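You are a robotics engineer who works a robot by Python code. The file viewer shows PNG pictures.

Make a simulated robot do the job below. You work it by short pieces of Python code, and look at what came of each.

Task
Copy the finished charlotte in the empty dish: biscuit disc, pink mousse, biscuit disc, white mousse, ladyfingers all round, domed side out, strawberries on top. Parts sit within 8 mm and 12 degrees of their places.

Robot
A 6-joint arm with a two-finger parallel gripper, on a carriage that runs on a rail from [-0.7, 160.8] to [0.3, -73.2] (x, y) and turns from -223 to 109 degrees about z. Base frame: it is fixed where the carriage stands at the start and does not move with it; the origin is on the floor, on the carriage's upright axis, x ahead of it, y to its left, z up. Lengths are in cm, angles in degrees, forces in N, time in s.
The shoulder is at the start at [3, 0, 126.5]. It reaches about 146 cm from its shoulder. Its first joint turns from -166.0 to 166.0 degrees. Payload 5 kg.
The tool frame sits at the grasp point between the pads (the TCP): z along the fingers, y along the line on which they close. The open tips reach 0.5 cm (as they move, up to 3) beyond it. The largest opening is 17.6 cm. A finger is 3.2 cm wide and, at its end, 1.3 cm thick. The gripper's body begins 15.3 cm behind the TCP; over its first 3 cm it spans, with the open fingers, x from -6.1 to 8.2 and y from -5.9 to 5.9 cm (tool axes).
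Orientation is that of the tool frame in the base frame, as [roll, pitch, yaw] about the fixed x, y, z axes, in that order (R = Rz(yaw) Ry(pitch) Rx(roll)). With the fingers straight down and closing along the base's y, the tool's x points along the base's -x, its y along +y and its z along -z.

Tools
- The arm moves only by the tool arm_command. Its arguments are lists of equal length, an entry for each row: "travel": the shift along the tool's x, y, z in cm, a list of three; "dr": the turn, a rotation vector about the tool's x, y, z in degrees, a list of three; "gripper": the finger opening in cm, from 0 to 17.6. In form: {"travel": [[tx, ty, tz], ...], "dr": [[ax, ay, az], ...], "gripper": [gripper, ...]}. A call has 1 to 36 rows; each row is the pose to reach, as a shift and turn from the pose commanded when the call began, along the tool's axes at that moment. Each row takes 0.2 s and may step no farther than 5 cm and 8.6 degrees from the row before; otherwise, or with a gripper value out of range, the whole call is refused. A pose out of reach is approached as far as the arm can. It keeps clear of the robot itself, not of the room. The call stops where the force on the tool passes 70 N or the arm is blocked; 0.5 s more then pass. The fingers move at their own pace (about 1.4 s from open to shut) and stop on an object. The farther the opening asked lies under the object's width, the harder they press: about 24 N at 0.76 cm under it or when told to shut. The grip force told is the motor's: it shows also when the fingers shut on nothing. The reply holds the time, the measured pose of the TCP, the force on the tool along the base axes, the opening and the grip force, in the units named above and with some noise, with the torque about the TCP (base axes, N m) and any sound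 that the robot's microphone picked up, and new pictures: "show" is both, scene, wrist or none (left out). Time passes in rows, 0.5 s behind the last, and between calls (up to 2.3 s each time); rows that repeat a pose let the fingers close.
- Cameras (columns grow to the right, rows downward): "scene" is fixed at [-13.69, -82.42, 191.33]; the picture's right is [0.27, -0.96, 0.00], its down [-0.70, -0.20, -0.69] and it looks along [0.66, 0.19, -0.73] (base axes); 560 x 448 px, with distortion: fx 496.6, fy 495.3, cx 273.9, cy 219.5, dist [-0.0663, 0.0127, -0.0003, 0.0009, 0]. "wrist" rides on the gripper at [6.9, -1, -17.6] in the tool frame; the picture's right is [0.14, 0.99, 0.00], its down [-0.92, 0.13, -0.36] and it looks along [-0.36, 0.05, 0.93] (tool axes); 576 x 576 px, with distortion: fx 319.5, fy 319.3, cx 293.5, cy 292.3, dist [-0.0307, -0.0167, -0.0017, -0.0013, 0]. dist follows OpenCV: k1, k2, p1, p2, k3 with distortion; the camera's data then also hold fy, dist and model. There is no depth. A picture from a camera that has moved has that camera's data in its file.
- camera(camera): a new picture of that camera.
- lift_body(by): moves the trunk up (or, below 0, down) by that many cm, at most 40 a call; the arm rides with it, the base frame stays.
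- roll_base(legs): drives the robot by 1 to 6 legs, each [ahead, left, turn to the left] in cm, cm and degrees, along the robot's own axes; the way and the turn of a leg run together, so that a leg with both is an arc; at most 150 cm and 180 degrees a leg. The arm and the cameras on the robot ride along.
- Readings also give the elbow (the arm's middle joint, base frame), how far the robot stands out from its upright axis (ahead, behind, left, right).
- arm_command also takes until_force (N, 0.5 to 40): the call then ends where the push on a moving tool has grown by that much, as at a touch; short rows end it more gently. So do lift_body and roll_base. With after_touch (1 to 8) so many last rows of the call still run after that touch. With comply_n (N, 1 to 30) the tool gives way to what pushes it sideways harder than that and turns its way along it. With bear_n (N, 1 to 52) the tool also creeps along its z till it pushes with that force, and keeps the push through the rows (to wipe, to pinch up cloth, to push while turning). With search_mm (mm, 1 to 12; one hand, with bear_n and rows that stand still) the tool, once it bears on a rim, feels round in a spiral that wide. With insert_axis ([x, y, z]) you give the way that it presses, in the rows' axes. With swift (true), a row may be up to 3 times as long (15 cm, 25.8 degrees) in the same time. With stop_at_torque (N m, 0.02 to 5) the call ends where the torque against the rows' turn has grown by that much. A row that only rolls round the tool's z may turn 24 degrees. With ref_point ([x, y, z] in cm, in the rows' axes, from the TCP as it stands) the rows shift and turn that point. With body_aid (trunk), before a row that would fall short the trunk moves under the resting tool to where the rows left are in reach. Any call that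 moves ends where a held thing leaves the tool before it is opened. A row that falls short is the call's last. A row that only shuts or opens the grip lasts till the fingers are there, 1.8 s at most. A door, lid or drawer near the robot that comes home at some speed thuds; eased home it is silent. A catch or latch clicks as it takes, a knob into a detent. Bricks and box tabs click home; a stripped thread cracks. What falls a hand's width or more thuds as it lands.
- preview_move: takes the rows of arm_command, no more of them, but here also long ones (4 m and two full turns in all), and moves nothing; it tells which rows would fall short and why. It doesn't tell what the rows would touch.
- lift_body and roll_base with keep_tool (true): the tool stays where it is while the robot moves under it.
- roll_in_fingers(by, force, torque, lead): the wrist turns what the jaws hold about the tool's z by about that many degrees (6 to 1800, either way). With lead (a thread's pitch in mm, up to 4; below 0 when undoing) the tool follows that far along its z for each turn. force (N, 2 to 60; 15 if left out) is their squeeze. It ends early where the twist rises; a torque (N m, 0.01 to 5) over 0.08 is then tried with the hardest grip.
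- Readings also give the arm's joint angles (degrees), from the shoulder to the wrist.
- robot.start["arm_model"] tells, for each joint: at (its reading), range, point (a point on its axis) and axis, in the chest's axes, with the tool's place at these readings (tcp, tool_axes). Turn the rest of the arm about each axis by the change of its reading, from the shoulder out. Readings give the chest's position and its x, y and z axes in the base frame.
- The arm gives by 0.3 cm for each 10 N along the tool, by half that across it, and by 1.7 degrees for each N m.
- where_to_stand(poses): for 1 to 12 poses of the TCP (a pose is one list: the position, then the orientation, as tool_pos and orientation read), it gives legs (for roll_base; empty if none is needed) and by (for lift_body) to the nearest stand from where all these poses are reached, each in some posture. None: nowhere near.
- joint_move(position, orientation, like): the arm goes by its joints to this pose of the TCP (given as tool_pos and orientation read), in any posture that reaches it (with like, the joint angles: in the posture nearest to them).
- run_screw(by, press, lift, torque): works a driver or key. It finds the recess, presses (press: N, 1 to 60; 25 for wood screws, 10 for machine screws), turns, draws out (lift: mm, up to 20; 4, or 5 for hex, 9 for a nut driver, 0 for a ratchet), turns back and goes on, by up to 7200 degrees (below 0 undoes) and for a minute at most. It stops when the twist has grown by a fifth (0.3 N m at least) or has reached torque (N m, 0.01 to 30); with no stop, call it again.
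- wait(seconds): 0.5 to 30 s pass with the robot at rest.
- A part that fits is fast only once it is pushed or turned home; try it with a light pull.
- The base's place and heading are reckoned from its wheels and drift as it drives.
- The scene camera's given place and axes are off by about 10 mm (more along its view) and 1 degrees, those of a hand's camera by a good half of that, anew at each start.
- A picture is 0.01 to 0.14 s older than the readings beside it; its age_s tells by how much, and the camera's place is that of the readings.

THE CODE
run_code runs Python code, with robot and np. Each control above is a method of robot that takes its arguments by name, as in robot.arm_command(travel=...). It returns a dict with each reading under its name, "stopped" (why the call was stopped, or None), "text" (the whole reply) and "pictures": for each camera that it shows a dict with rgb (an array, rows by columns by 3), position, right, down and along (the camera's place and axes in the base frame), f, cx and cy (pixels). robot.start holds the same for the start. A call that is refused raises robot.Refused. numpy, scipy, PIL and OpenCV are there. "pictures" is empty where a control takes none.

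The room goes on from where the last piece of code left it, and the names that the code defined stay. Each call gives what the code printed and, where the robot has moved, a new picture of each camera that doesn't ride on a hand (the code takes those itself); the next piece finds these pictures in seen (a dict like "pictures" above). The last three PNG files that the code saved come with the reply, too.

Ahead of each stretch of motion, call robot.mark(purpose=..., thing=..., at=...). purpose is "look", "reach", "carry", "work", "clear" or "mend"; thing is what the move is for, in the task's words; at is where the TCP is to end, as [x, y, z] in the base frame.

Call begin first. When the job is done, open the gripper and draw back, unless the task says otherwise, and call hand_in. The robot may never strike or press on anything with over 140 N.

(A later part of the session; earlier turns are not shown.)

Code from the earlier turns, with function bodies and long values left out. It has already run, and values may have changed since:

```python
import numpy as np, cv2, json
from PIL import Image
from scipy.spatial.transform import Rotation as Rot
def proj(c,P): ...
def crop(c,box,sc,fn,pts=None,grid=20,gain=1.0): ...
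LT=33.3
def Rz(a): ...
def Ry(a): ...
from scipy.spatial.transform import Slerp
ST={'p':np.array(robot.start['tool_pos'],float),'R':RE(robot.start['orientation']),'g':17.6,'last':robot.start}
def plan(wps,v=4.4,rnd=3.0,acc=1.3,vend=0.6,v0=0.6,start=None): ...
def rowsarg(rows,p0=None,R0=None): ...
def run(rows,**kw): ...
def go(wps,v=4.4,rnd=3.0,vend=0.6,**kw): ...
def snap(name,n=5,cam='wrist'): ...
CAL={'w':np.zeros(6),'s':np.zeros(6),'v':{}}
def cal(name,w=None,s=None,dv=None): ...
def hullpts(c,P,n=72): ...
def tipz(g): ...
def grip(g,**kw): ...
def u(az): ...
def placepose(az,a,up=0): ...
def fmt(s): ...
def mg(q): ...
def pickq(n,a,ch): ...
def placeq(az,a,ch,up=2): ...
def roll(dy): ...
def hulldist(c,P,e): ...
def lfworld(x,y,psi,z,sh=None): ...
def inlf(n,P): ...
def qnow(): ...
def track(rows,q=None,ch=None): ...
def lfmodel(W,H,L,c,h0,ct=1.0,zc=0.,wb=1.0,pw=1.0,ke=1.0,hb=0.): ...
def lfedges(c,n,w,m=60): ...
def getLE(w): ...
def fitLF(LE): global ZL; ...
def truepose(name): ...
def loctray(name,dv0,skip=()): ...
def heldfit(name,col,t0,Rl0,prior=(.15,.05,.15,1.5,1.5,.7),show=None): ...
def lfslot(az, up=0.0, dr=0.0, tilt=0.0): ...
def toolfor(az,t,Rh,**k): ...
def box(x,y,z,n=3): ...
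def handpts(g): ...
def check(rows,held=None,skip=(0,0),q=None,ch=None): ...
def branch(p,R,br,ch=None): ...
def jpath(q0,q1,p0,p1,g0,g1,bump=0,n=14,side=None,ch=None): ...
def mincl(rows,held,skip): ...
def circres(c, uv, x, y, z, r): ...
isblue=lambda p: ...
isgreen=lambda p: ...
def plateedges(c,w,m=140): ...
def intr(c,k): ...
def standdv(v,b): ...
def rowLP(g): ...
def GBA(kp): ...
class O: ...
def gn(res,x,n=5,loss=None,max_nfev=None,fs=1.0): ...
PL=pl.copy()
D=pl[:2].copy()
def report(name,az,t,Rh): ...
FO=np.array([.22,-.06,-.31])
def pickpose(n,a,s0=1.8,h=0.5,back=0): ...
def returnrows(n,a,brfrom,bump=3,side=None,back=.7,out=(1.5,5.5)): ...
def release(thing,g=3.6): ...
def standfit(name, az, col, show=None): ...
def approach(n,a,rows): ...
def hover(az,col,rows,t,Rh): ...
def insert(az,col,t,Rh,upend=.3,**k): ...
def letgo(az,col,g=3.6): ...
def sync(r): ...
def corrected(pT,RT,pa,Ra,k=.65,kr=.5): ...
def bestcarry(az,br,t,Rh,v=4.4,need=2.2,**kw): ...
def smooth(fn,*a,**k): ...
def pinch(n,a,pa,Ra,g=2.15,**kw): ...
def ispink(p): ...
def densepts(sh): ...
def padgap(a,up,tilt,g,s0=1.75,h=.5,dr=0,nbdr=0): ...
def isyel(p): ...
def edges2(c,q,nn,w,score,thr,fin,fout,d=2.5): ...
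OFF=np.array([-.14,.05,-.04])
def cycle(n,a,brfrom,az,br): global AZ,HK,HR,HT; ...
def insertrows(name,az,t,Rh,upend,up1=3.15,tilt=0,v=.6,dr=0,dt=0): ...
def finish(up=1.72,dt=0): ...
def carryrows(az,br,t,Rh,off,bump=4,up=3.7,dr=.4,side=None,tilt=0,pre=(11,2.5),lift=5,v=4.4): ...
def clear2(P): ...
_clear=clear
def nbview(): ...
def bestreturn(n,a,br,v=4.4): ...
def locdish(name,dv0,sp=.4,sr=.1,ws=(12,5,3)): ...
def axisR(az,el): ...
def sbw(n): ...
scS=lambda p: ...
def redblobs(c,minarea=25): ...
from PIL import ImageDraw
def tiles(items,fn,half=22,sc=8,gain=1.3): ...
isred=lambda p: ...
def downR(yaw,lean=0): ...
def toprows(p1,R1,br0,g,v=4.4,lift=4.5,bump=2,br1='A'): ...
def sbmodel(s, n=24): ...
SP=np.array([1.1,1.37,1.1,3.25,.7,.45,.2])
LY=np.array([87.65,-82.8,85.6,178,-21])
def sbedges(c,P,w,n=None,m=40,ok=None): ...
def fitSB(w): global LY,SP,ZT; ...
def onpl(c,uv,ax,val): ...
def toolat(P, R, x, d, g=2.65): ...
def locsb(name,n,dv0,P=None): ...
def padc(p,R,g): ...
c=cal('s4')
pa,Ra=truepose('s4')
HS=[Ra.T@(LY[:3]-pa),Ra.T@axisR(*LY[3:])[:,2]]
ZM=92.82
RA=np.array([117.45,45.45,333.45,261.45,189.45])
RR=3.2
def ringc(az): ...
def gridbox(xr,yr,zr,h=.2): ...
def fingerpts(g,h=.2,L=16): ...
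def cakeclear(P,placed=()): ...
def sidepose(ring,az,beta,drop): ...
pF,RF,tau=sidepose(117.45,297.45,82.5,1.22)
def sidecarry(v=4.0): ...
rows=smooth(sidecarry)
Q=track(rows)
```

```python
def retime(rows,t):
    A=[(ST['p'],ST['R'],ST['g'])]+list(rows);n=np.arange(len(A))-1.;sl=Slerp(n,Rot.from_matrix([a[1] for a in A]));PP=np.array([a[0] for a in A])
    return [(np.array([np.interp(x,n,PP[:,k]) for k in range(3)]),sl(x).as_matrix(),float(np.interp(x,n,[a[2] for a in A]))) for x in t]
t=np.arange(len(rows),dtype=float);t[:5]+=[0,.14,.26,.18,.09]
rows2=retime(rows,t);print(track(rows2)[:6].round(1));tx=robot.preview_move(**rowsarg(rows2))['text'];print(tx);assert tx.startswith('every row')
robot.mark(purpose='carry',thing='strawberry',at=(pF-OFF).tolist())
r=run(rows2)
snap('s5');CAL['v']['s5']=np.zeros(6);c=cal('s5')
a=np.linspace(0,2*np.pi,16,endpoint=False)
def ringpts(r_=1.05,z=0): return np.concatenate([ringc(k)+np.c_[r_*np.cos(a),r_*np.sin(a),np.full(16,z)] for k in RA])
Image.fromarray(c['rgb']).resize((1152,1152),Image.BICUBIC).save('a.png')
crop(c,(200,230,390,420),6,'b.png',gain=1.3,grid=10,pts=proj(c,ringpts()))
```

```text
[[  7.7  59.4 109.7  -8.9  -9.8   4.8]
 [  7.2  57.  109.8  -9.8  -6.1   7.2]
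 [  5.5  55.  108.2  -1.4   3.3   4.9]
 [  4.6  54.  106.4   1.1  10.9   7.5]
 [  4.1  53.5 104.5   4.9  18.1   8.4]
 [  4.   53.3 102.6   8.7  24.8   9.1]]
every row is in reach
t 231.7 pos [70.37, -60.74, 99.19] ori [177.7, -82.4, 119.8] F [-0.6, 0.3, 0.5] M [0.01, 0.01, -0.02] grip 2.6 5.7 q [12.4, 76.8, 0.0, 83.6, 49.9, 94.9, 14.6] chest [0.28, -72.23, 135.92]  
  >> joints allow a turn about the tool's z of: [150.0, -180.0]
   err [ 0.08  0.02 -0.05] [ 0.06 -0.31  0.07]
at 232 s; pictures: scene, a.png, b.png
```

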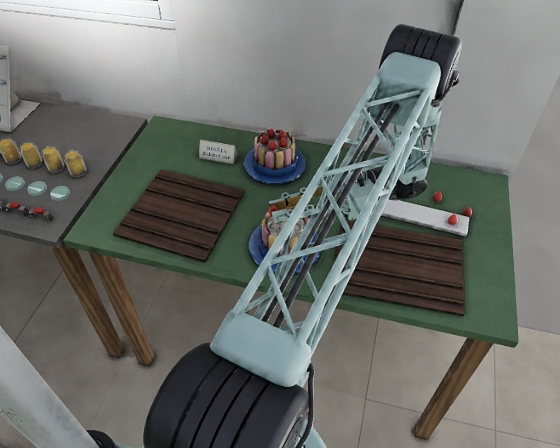

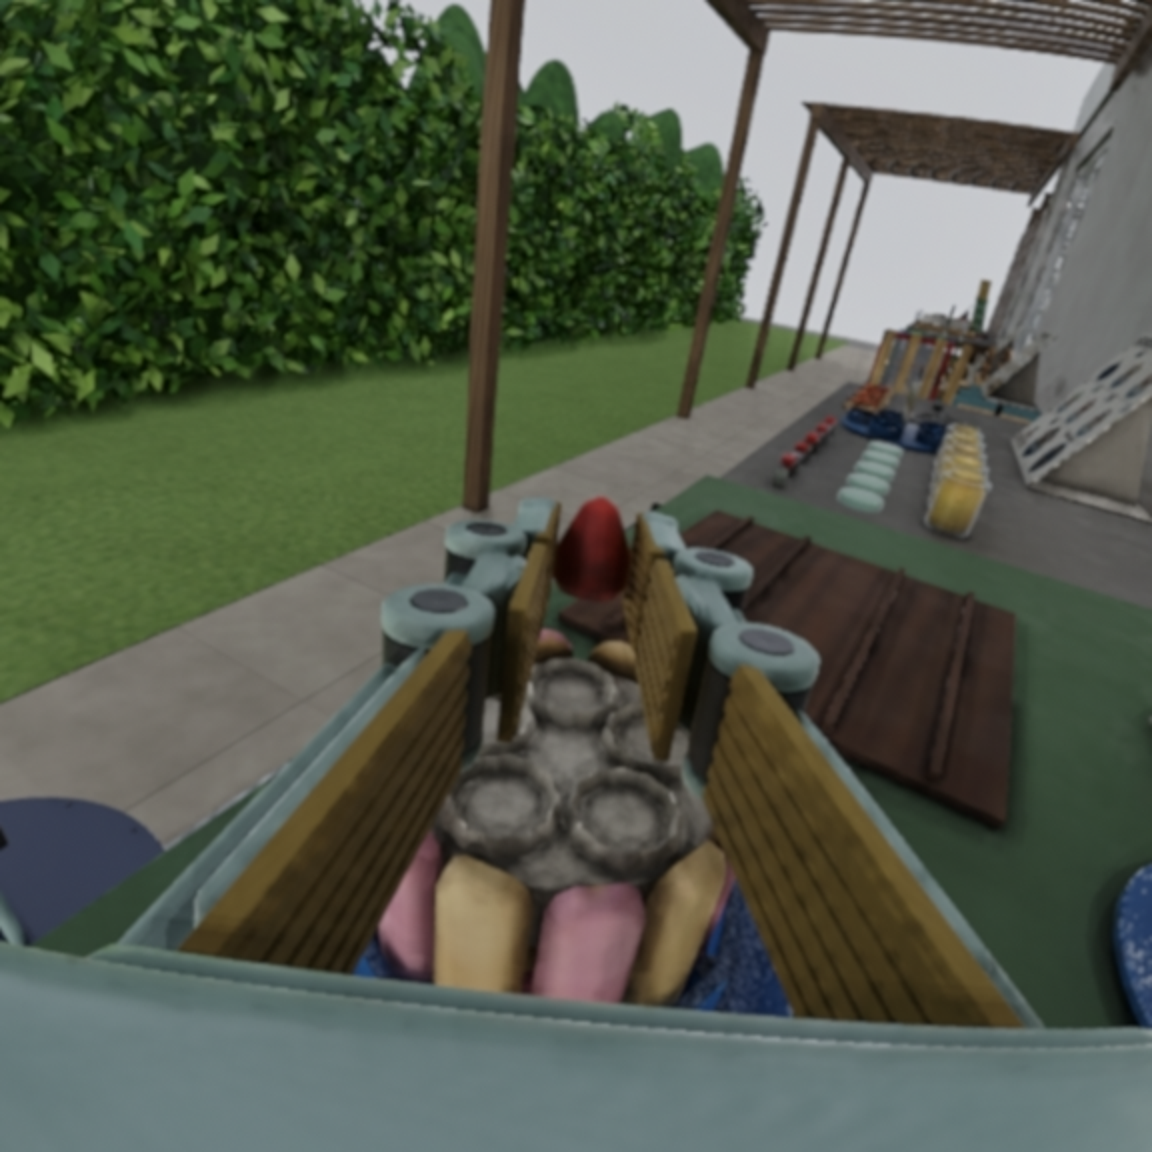

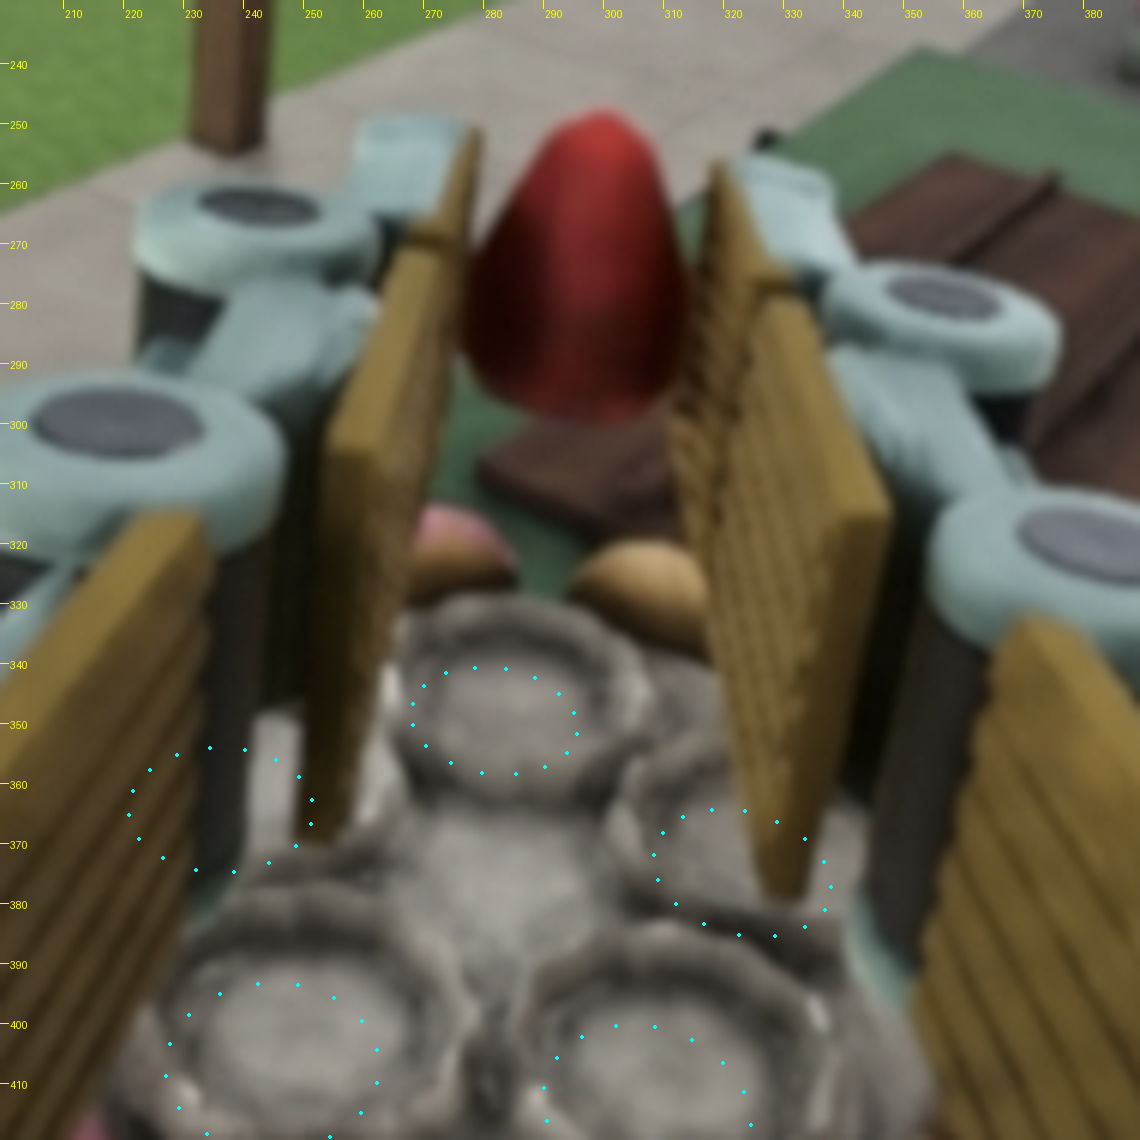

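```python
def rect(name,z,dv=None,half=6.5,ppc=60,gain=1.4,circ=((1.05,(0,255,255)),),rot=0):
    c=cal(name,dv=dv);n=int(2*half*ppc);t=(np.arange(n)+.5)/ppc-half;A,B=np.meshgrid(t,-t)
    ex=u(rot-90)[:2];ey=u(rot)[:2]
    P=np.c_[D[:2]+A.reshape(-1,1)*ex+B.reshape(-1,1)*ey,np.full(n*n,z)];q=proj(c,P).reshape(n,n,2).astype(np.float32)
    im=np.clip(cv2.remap(c['rgb'],q[...,0],q[...,1],cv2.INTER_CUBIC).astype(float)*gain,0,255).astype(np.uint8)
    im=Image.fromarray(im);d=ImageDraw.Draw(im)
    for k in RA:
        m=ringc(k)[:2]-D[:2];X=(m@ex+half)*ppc;Y=(half-m@ey)*ppc
        for r_,col in circ:
            for aa in np.linspace(0,2*np.pi,24,endpoint=False): d.ellipse([X+r_*ppc*np.cos(aa)-1.5,Y+r_*ppc*np.sin(aa)-1.5,X+r_*ppc*np.cos(aa)+1.5,Y+r_*ppc*np.sin(aa)+1.5],fill=col)
    return np.array(im)
pa,Ra=truepose('s5');dv=np.r_[-.28*Ra[:,1],0,0,0];print(dv)
Image.fromarray(np.concatenate([rect('s5',92.82,dv,rot=117.45),rect('v16',92.82,rot=117.45,gain=1.2)],1)).save('a.png')
Image.fromarray(np.concatenate([rect('s5',93.3,dv,rot=117.45,circ=((1.65,(255,0,255)),)),rect('v16',93.3,rot=117.45,gain=1.2,circ=((1.65,(255,0,255)),))],1)).save('b.png')
```

```text
[-0.24843219 -0.12914676 -0.00160075  0.          0.          0.        ]
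at 232 s; pictures: a.png, b.png
```

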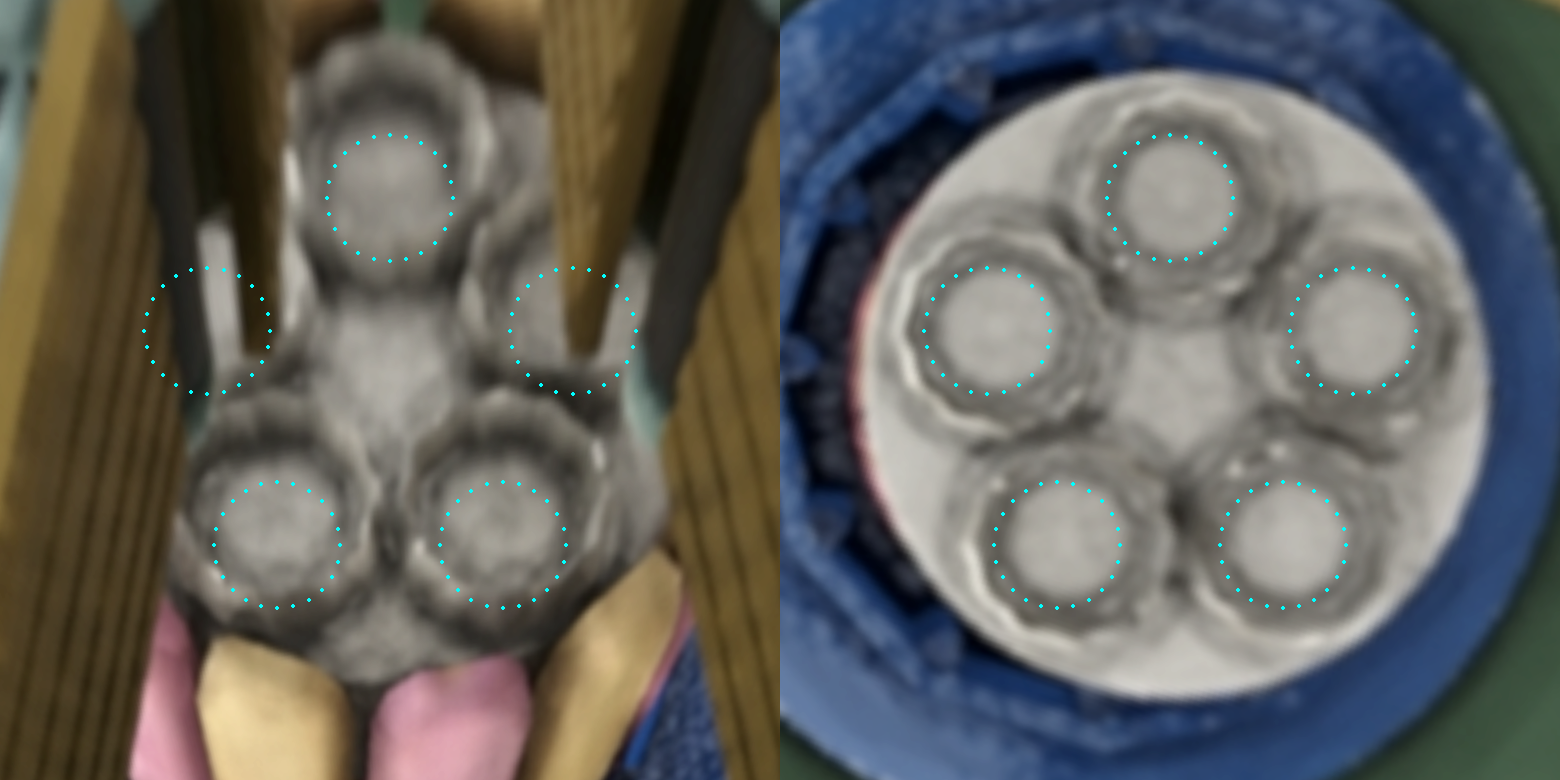

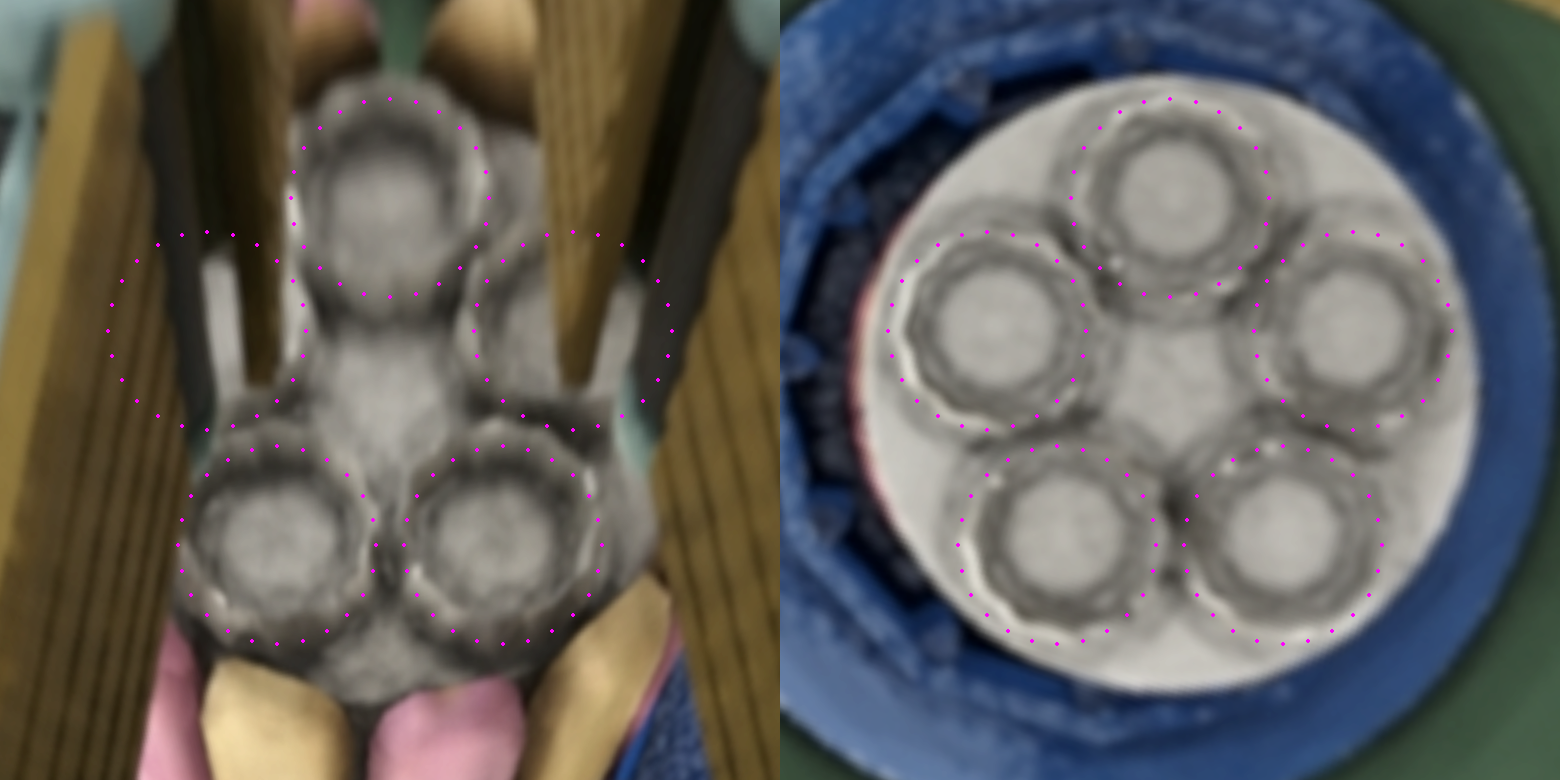

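```python
snap('S5',12,'scene');cs=cal('S5')
def heldP(p,R):
    a=HS[1];Rh=Rot.align_vectors([a],[[0,0,1]])[0].as_matrix();return (sbmodel(SP)@Rh.T+HS[0])@R.T+p
CAL['v']['s5']=dv.copy();pa,Ra=truepose('s5')
aa=np.linspace(0,2*np.pi,60)
tipsP=padc(pa,Ra,2.6)
crop(cs,(245,185,325,275),12,'a.png',gain=1.3,grid=10,pts=np.r_[hullpts(cs,heldP(pa,Ra),16)[0],proj(cs,tipsP),proj(cs,np.c_[D[0]+PL[2]*np.cos(aa),D[1]+PL[2]*np.sin(aa),np.full(60,PL[3])] if len(PL)==4 else tipsP)]);print(PL)
crop(cs,(245,185,325,275),12,'b.png',gain=1.3,grid=10)
```

```text
[ 70.60710638 -61.70329049  84.93461976  10.04230069]
at 232 s; pictures: a.png, b.png
```

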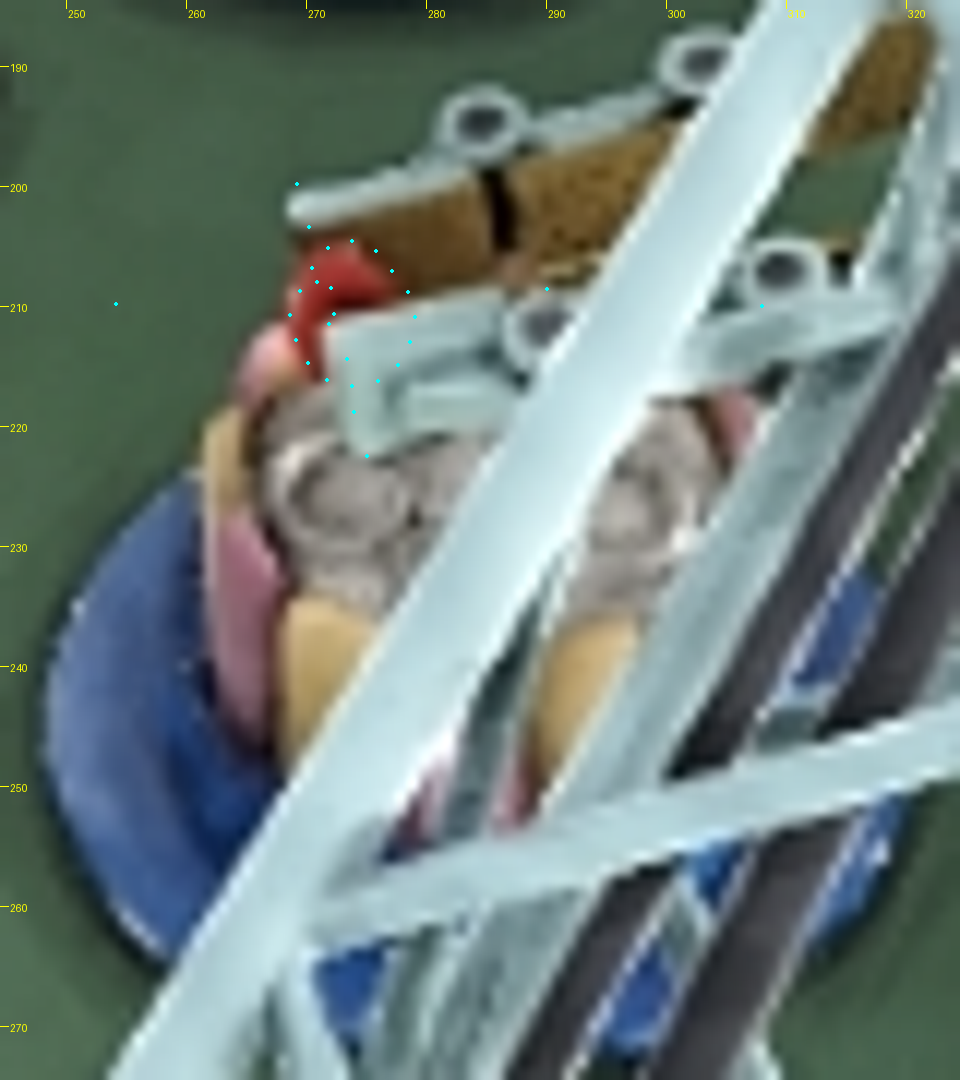

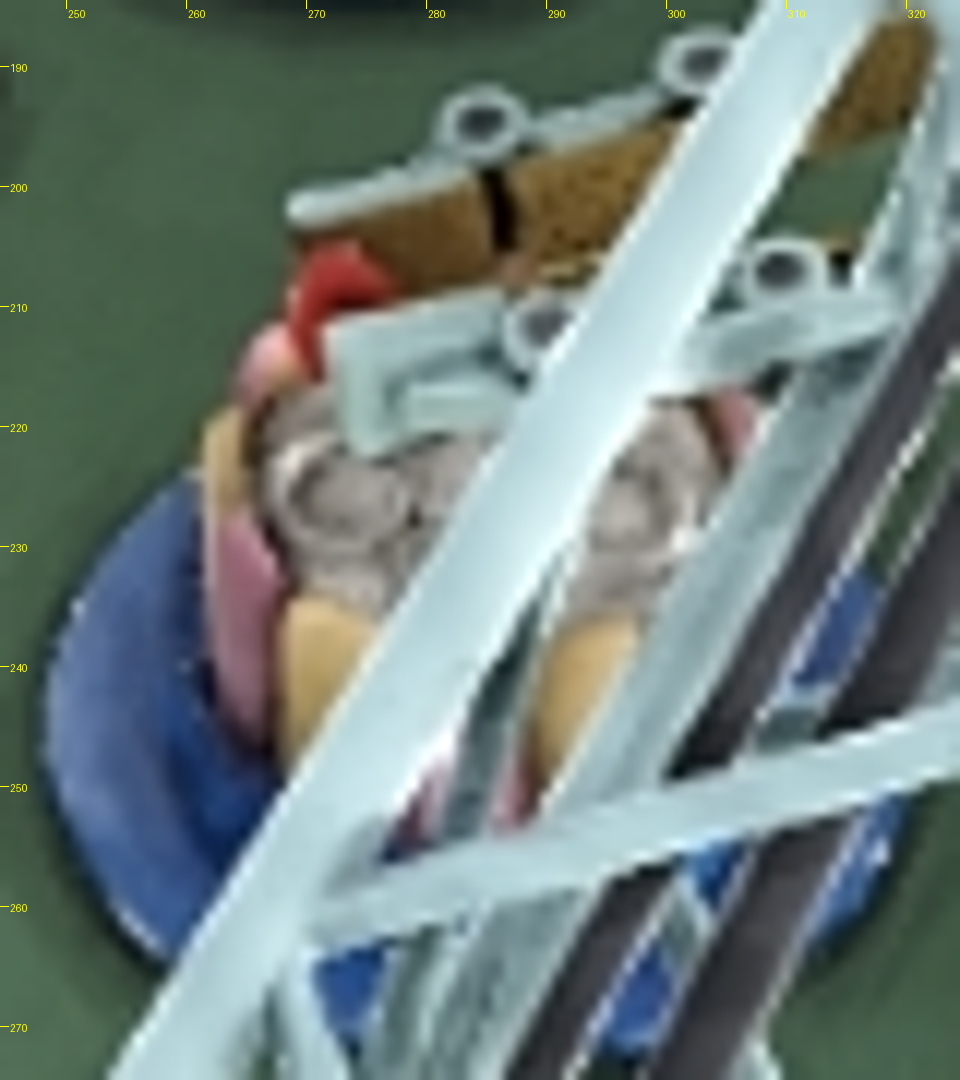

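```python
print([ (k,proj(cs,(ringc(k)+[0,0,.35])[None]).round(2).tolist()) for k in RA])
t=tipz(2.6)
kn=np.array([[1.85,s*(1.3+1.65),t-dz] for s in(1,-1) for dz in(4.9,9.85)])+FO
print(proj(cs,kn@Ra.T+pa).round(2))
pl=np.c_[D[0]+PL[3]*np.cos(aa),D[1]+PL[3]*np.sin(aa),np.full(60,PL[2])]
crop(cs,(244,196,294,246),20,'a.png',gain=1.3,grid=5,pts=np.r_[hullpts(cs,heldP(pa,Ra),16)[0],proj(cs,pl),proj(cs,ringpts(1.65,.45)[:16]),proj(cs,kn@Ra.T+pa)])
```

```text
[(np.float64(117.45), [[273.23, 225.74]]), (np.float64(45.45), [[278.98, 216.19]]), (np.float64(333.45), [[292.96, 217.26]]), (np.float64(261.45), [[296.27, 227.54]]), (np.float64(189.45), [[283.95, 232.95]])]
[[287.38 193.6 ]
 [306.06 189.  ]
 [292.7  209.99]
 [311.96 205.22]]
at 232 s; pictures: a.png
```

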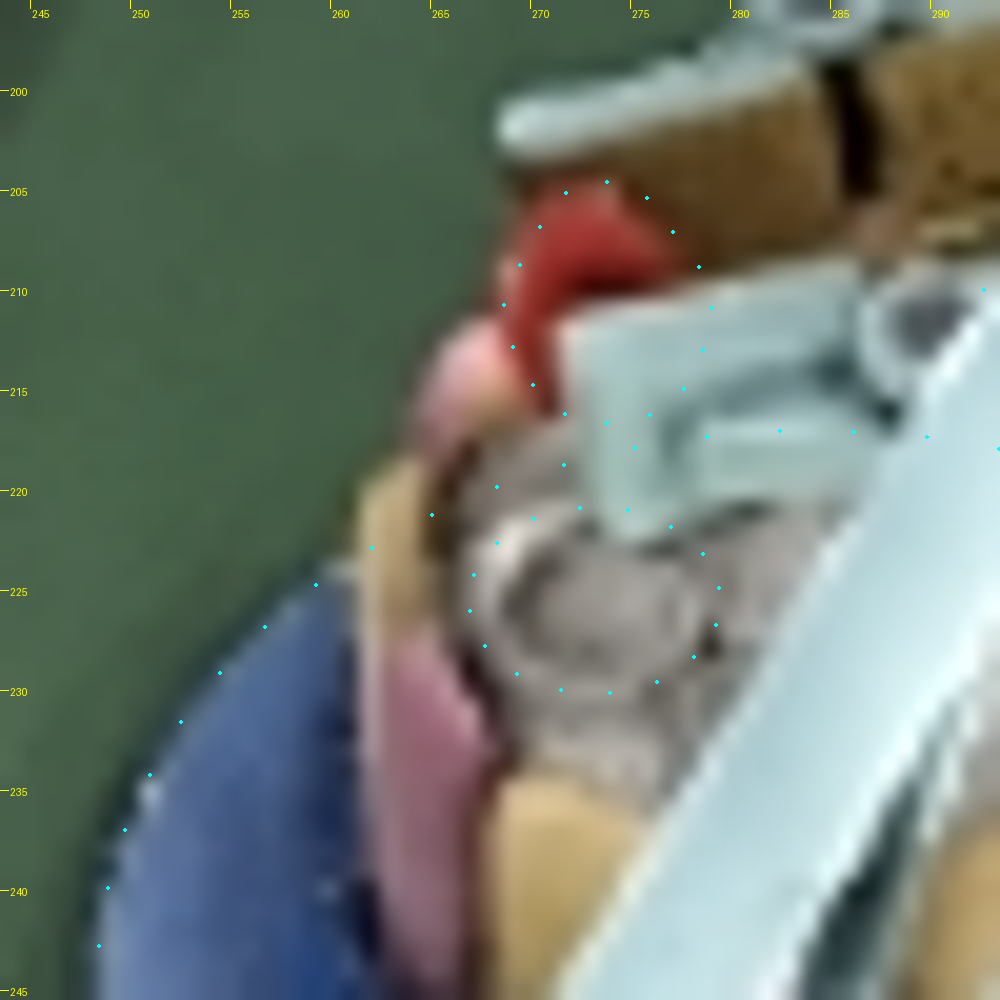

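```python
dv5=np.r_[-.28*Ra[:,1]+.03*u(117.45)+[0,0,-.15],0,0,0];CAL['v']['s5']=dv5.copy();pa,Ra=truepose('s5')
pF,RF,tau=sidepose(117.45,297.45,83,1.2);pF=pF+.05*u(117.45)
pc,Rc=corrected(pF,RF,pa,Ra,k=.85);print(pa-ST['p'],pc-ST['p'])
robot.mark(purpose='carry',thing='strawberry',at=pc.tolist())
r=go([(pc,Rc,2.3)],v=1.2,vend=.25,until_force=2.5)
snap('s6');CAL['v']['s6']=dv5.copy();c=cal('s6');pa,Ra=truepose('s6');print((pa-pF).round(2))
crop(c,(230,230,360,370),8,'b.png',gain=1.6,grid=10,pts=np.r_[proj(c,ringpts(1.65,.45)),hullpts(c,heldP(pa,Ra),30)[0]])
snap('S6',12,'scene');cs=cal('S6')
crop(cs,(244,196,294,246),20,'a.png',gain=1.3,grid=5,pts=np.r_[hullpts(cs,heldP(pa,Ra),16)[0],proj(cs,ringpts(1.65,.45)[:16])])
```

```text
[-0.11778548 -0.12923527 -0.33916462] [-0.03971365  0.19245196 -3.78411378]
t 234.0 pos [70.32, -60.62, 95.49] ori [-178.7, -82.7, 115.8] F [-0.5, -0.3, -0.2] M [0.04, 0.02, 0.0] grip 2.6 6.4 q [12.4, 80.0, 0.0, 81.5, 50.3, 94.5, 14.4] chest [0.29, -72.23, 135.92] STOP stopped in row 4: the force on the tool changed by as much as was asked; the commanded pose now lies on the row's line, as far along as the tool got
  >> joints allow a turn about the tool's z of: [150.0, -180.0]
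  >> stopped in row 4: the force on the tool changed by as much as was asked; the commanded pose now lies on the row's line, as far along as the tool got
[-0.01 -0.01  0.12]
at 234 s; pictures: scene, b.png, a.png
```

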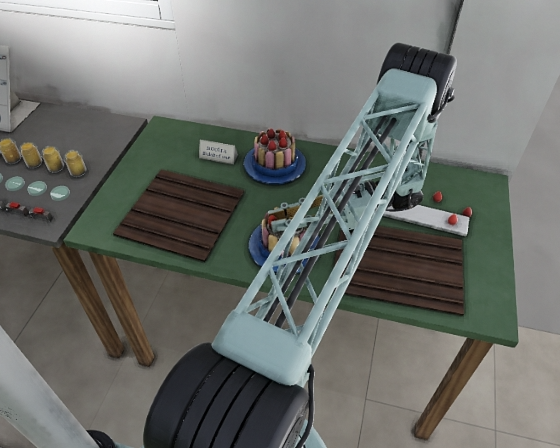

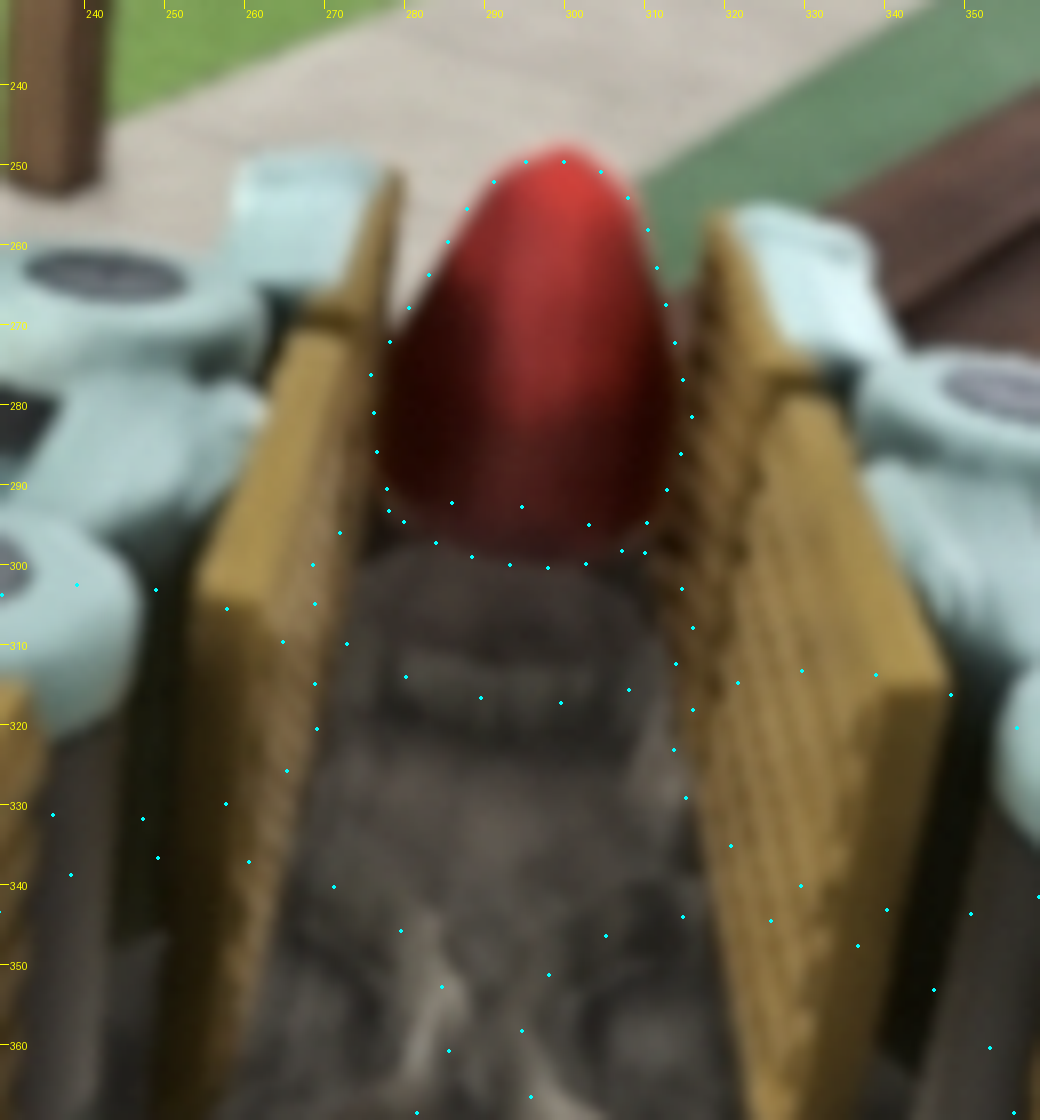

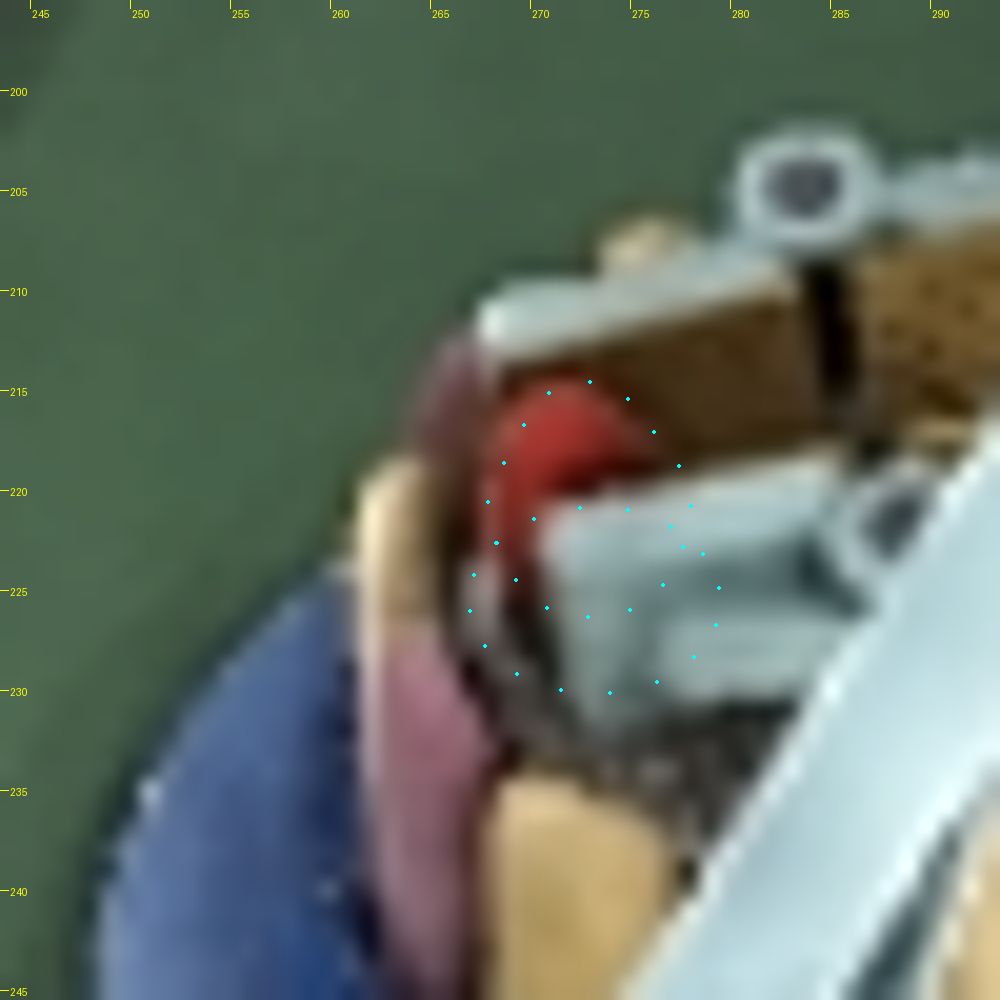

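```python
robot.mark(purpose='clear',thing='strawberry',at=ST['p'].tolist())
r=grip(3.5)
snap('s7');CAL['v']['s7']=dv5.copy();c=cal('s7')
crop(c,(230,230,360,370),8,'b.png',gain=1.8,grid=10,pts=hullpts(c,sbmodel(SP)+ringc(117.45),30)[0])
snap('S7',12,'scene');cs=cal('S7')
crop(cs,(244,196,294,246),20,'a.png',gain=1.5,grid=5,pts=hullpts(cs,sbmodel(SP)+ringc(117.45),16)[0])
```

```text
t 234.6 pos [70.31, -60.62, 95.49] ori [-178.7, -82.7, 115.8] F [0.5, -0.8, -0.1] M [-0.01, -0.01, -0.02] grip 3.5 0.0 q [12.4, 80.0, 0.0, 81.5, 50.3, 94.5, 14.4] chest [0.29, -72.23, 135.92]  
  >> mean force: [-0.25, -0.03, 0.44]
  >> joints allow a turn about the tool's z of: [150.0, -180.0]
   err [-0.01  0.    0.  ] [0. 0. 0.]
at 235 s; pictures: scene, b.png, a.png
```

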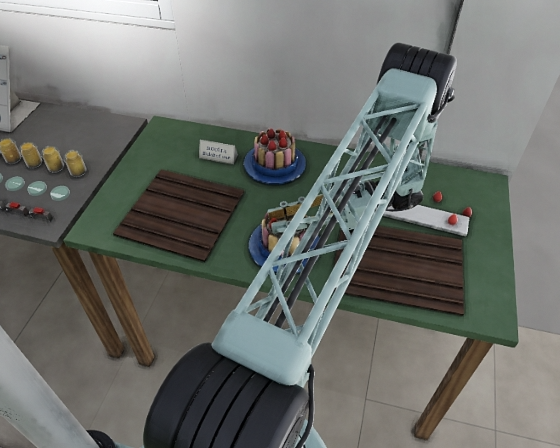

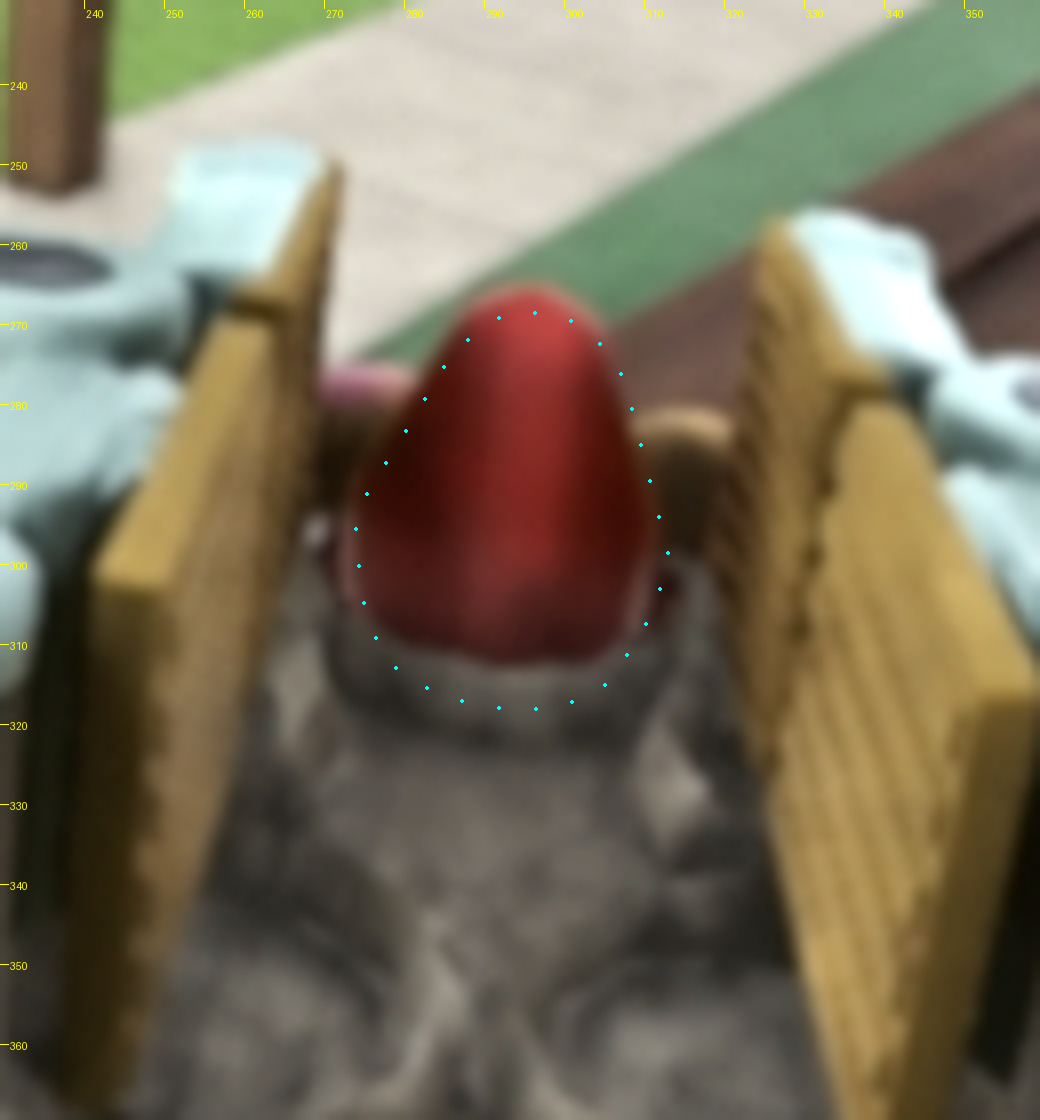

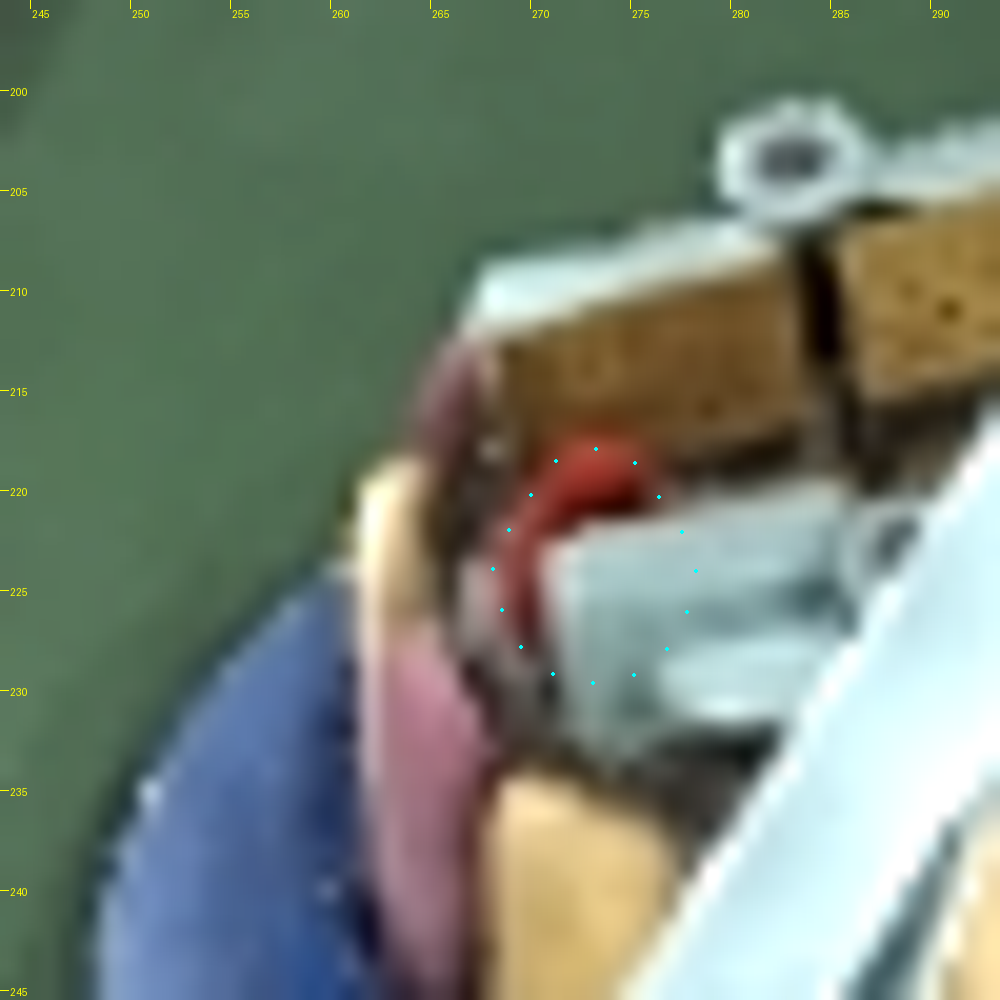

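```python
def fingerpts(g,h=.2,L=16):
    t=tipz(g);P=[]
    for s in(1,-1):
        P.append(gridbox((-1.6,1.6),(s*g/2,s*(g/2+1.3)),(t-4.25,t),h))
        for dz,r_,hw in((4.25,1.0,1.65),(9.2,1.1,1.7)):
            if dz<L:
                a=np.linspace(0,2*np.pi,20,endpoint=False)
                P+=[np.c_[np.full(20,x),s*(g/2+1.7)+r_*np.cos(a),t-dz+r_*np.sin(a)] for x in np.linspace(-hw,hw,9)]
        if L>6: P+=[gridbox((-1.6,1.6),(s*g/2,s*(g/2+2.2)),(t-9.2,t-4.25),.35),gridbox((-1.9,1.9),(s*g/2,s*(g/2+3)),(t-L,t-10),.5)]
    return np.concatenate(P)+FO
ZS=np.array([0,SP[2]*.4,SP[2],1.5,SP[3]-SP[5],3.1]);RSb=np.array([SP[0],1.25,1.35,1.25,SP[4],.35]);ZZ=np.linspace(0,3.1,24);RRb=np.interp(ZZ,ZS,RSb)
def cakeclear(P,placed=()):
    d=P[:,:2]-D[:2];r=np.hypot(*d.T);out={}
    dr=np.maximum(5.42-r,r-6.55);dz=P[:,2]-93.98
    out['lf']=np.where((dr>0)&(dz>0),np.hypot(dr,dz),np.maximum(dr,dz)).min()
    L=P[P[:,2]<94.6]
    out['ring']=min(np.hypot(np.maximum(np.abs(np.hypot(*(L[:,:2]-ringc(a)[:2]).T)-1.65)-.1,0),np.maximum(L[:,2]-93.13,0)).min()-.32 for a in RA) if len(L) else 1.2
    for k,c in enumerate(placed):
        q=np.hypot(*(P[:,:2]-c[:2]).T);m=(q<2.6)&(P[:,2]<c[2]+4.3)
        if m.any(): out['n%d'%k]=np.hypot(np.maximum(q[m,None]-RRb,0),P[m,2,None]-c[2]-ZZ).min()-(np.maximum(np.interp(P[m,2]-c[2],ZS,RSb,right=0)-q[m],0).max())
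    return {k:round(float(v),2) for k,v in out.items()}
FP={g:fingerpts(g,.16,5) for g in(2.6,3.15)}
def toppose(base,yaw,lean,x,d=.45):
    R=downR(yaw,lean);return toolat(base+[0,0,SP[2]],R,x,d),R
def score(ring,placed,yaw,lean,x,drop,d=.45):
    p,R=toppose(ringc(ring)+[0,0,drop],yaw,lean,x,d);o={}
    for g in FP:
        for k,v in cakeclear(FP[g]@R.T+p,placed).items(): o[k]=min(o.get(k,9),v)
    return o
import itertools
for nb in([72],[72,-72]):
    placed=[ringc(333.45+k) for k in nb+[144,-144][:len(nb)]]
    for drop in(.45,.7,1.0):
        res=[]
        for phi,lean,x in itertools.product(range(0,180,15),(-15,-8,0,8,15),(-1.05,-.5,0,.5,1.05)):
            o=score(333.45,placed,333.45+phi,lean,x,drop);res.append((min(o.values()),phi,lean,x,o))
        res.sort(key=lambda t:-t[0]);print(nb,drop)
        for t in res[:4]+[t for t in res if t[2]==0][:3]: print('   ',t)
```

```text
[72] 0.45
    (0.19, 0, -15, 1.05, {'lf': 0.19, 'ring': 0.24, 'n0': 0.39})
    (0.07, 165, 15, -0.5, {'lf': 0.07, 'ring': 0.1, 'n0': 0.52})
    (0.05, 165, 15, -1.05, {'lf': 0.05, 'ring': 0.24, 'n0': 1.06})
    (0.03, 0, -8, 1.05, {'lf': 0.03, 'ring': 0.29, 'n0': 0.38})
    (-0.16, 0, 0, 1.05, {'lf': -0.16, 'ring': 0.37, 'n0': 0.34})
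    (-0.16, 75, 0, -1.05, {'lf': -0.16, 'ring': 0.37, 'n0': 0.48, 'n1': 2.44})
    (-0.16, 75, 0, -0.5, {'lf': -0.16, 'ring': 0.37, 'n0': -0.06, 'n1': 2.44})
[72] 0.7
    (0.42, 0, -15, 1.05, {'lf': 0.42, 'ring': 0.49, 'n0': 0.45})
    (0.29, 165, 15, -1.05, {'lf': 0.29, 'ring': 0.49, 'n0': 1.13})
    (0.28, 0, -8, 1.05, {'lf': 0.28, 'ring': 0.54, 'n0': 0.41})
    (0.28, 165, 15, -0.5, {'lf': 0.28, 'ring': 0.35, 'n0': 0.58})
    (0.09, 0, 0, 1.05, {'lf': 0.09, 'ring': 0.62, 'n0': 0.36})
    (0.09, 75, 0, -1.05, {'lf': 0.09, 'ring': 0.62, 'n0': 0.51})
    (0.09, 90, 0, -1.05, {'lf': 0.09, 'ring': 0.62, 'n0': 1.17})
[72] 1.0
    (0.57, 165, 15, -1.05, {'lf': 0.57, 'ring': 0.79, 'n0': 1.21})
    (0.56, 165, 15, -0.5, {'lf': 0.56, 'ring': 0.65, 'n0': 0.66})
    (0.53, 0, -15, 1.05, {'lf': 0.71, 'ring': 0.79, 'n0': 0.53})
    (0.5, 165, 8, -1.05, {'lf': 0.5, 'ring': 0.84, 'n0': 1.16})
    (0.39, 0, 0, 1.05, {'lf': 0.39, 'ring': 0.92, 'n0': 0.42})
    (0.39, 75, 0, -1.05, {'lf': 0.39, 'ring': 0.92, 'n0': 0.57})
    (0.39, 90, 0, -1.05, {'lf': 0.39, 'ring': 0.92, 'n0': 1.23})
[72, -72] 0.45
    (0.19, 0, -15, 1.05, {'lf': 0.19, 'ring': 0.24, 'n0': 0.39, 'n1': 0.39})
    (0.03, 0, -8, 1.05, {'lf': 0.03, 'ring': 0.29, 'n0': 0.38, 'n1': 0.38})
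    (-0.16, 0, -15, 0.5, {'lf': 0.19, 'ring': 0.1, 'n0': -0.16, 'n1': -0.16})
    (-0.16, 0, -8, 0.5, {'lf': 0.04, 'ring': 0.22, 'n0': -0.16, 'n1': -0.16})
    (-0.16, 0, 0, 1.05, {'lf': -0.16, 'ring': 0.37, 'n0': 0.34, 'n1': 0.34})
    (-0.16, 75, 0, -0.5, {'lf': -0.16, 'ring': 0.37, 'n0': -0.06, 'n1': 0.08, 'n3': 1.2, 'n2': 2.44})
    (-0.16, 90, 0, 0, {'lf': -0.16, 'ring': 0.37, 'n0': 0.11, 'n1': 0.11, 'n2': 2.21, 'n3': 2.21})
[72, -72] 0.7
    (0.42, 0, -15, 1.05, {'lf': 0.42, 'ring': 0.49, 'n0': 0.45, 'n1': 0.45})
    (0.28, 0, -8, 1.05, {'lf': 0.28, 'ring': 0.54, 'n0': 0.41, 'n1': 0.41})
    (0.09, 0, 0, 1.05, {'lf': 0.09, 'ring': 0.62, 'n0': 0.36, 'n1': 0.36})
    (0.09, 90, 0, 0, {'lf': 0.09, 'ring': 0.62, 'n0': 0.14, 'n1': 0.14})
    (0.09, 0, 0, 1.05, {'lf': 0.09, 'ring': 0.62, 'n0': 0.36, 'n1': 0.36})
    (0.09, 90, 0, 0, {'lf': 0.09, 'ring': 0.62, 'n0': 0.14, 'n1': 0.14})
    (-0.0, 75, 0, -0.5, {'lf': 0.09, 'ring': 0.62, 'n0': -0.0, 'n1': 0.12, 'n3': 1.21})
[72, -72] 1.0
    (0.53, 0, -15, 1.05, {'lf': 0.71, 'ring': 0.79, 'n0': 0.53, 'n1': 0.53})
    (0.48, 0, -8, 1.05, {'lf': 0.57, 'ring': 0.84, 'n0': 0.48, 'n1': 0.48})
    (0.39, 0, 0, 1.05, {'lf': 0.39, 'ring': 0.92, 'n0': 0.42, 'n1': 0.42})
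    (0.2, 90, 0, 0, {'lf': 0.39, 'ring': 0.92, 'n0': 0.2, 'n1': 0.2})
    (0.39, 0, 0, 1.05, {'lf': 0.39, 'ring': 0.92, 'n0': 0.42, 'n1': 0.42})
    (0.2, 90, 0, 0, {'lf': 0.39, 'ring': 0.92, 'n0': 0.2, 'n1': 0.2})
    (0.07, 75, 0, -0.5, {'lf': 0.39, 'ring': 0.92, 'n0': 0.07, 'n1': 0.19, 'n3': 1.27})
at 235 s; pictures: none, as the robot has not moved
```

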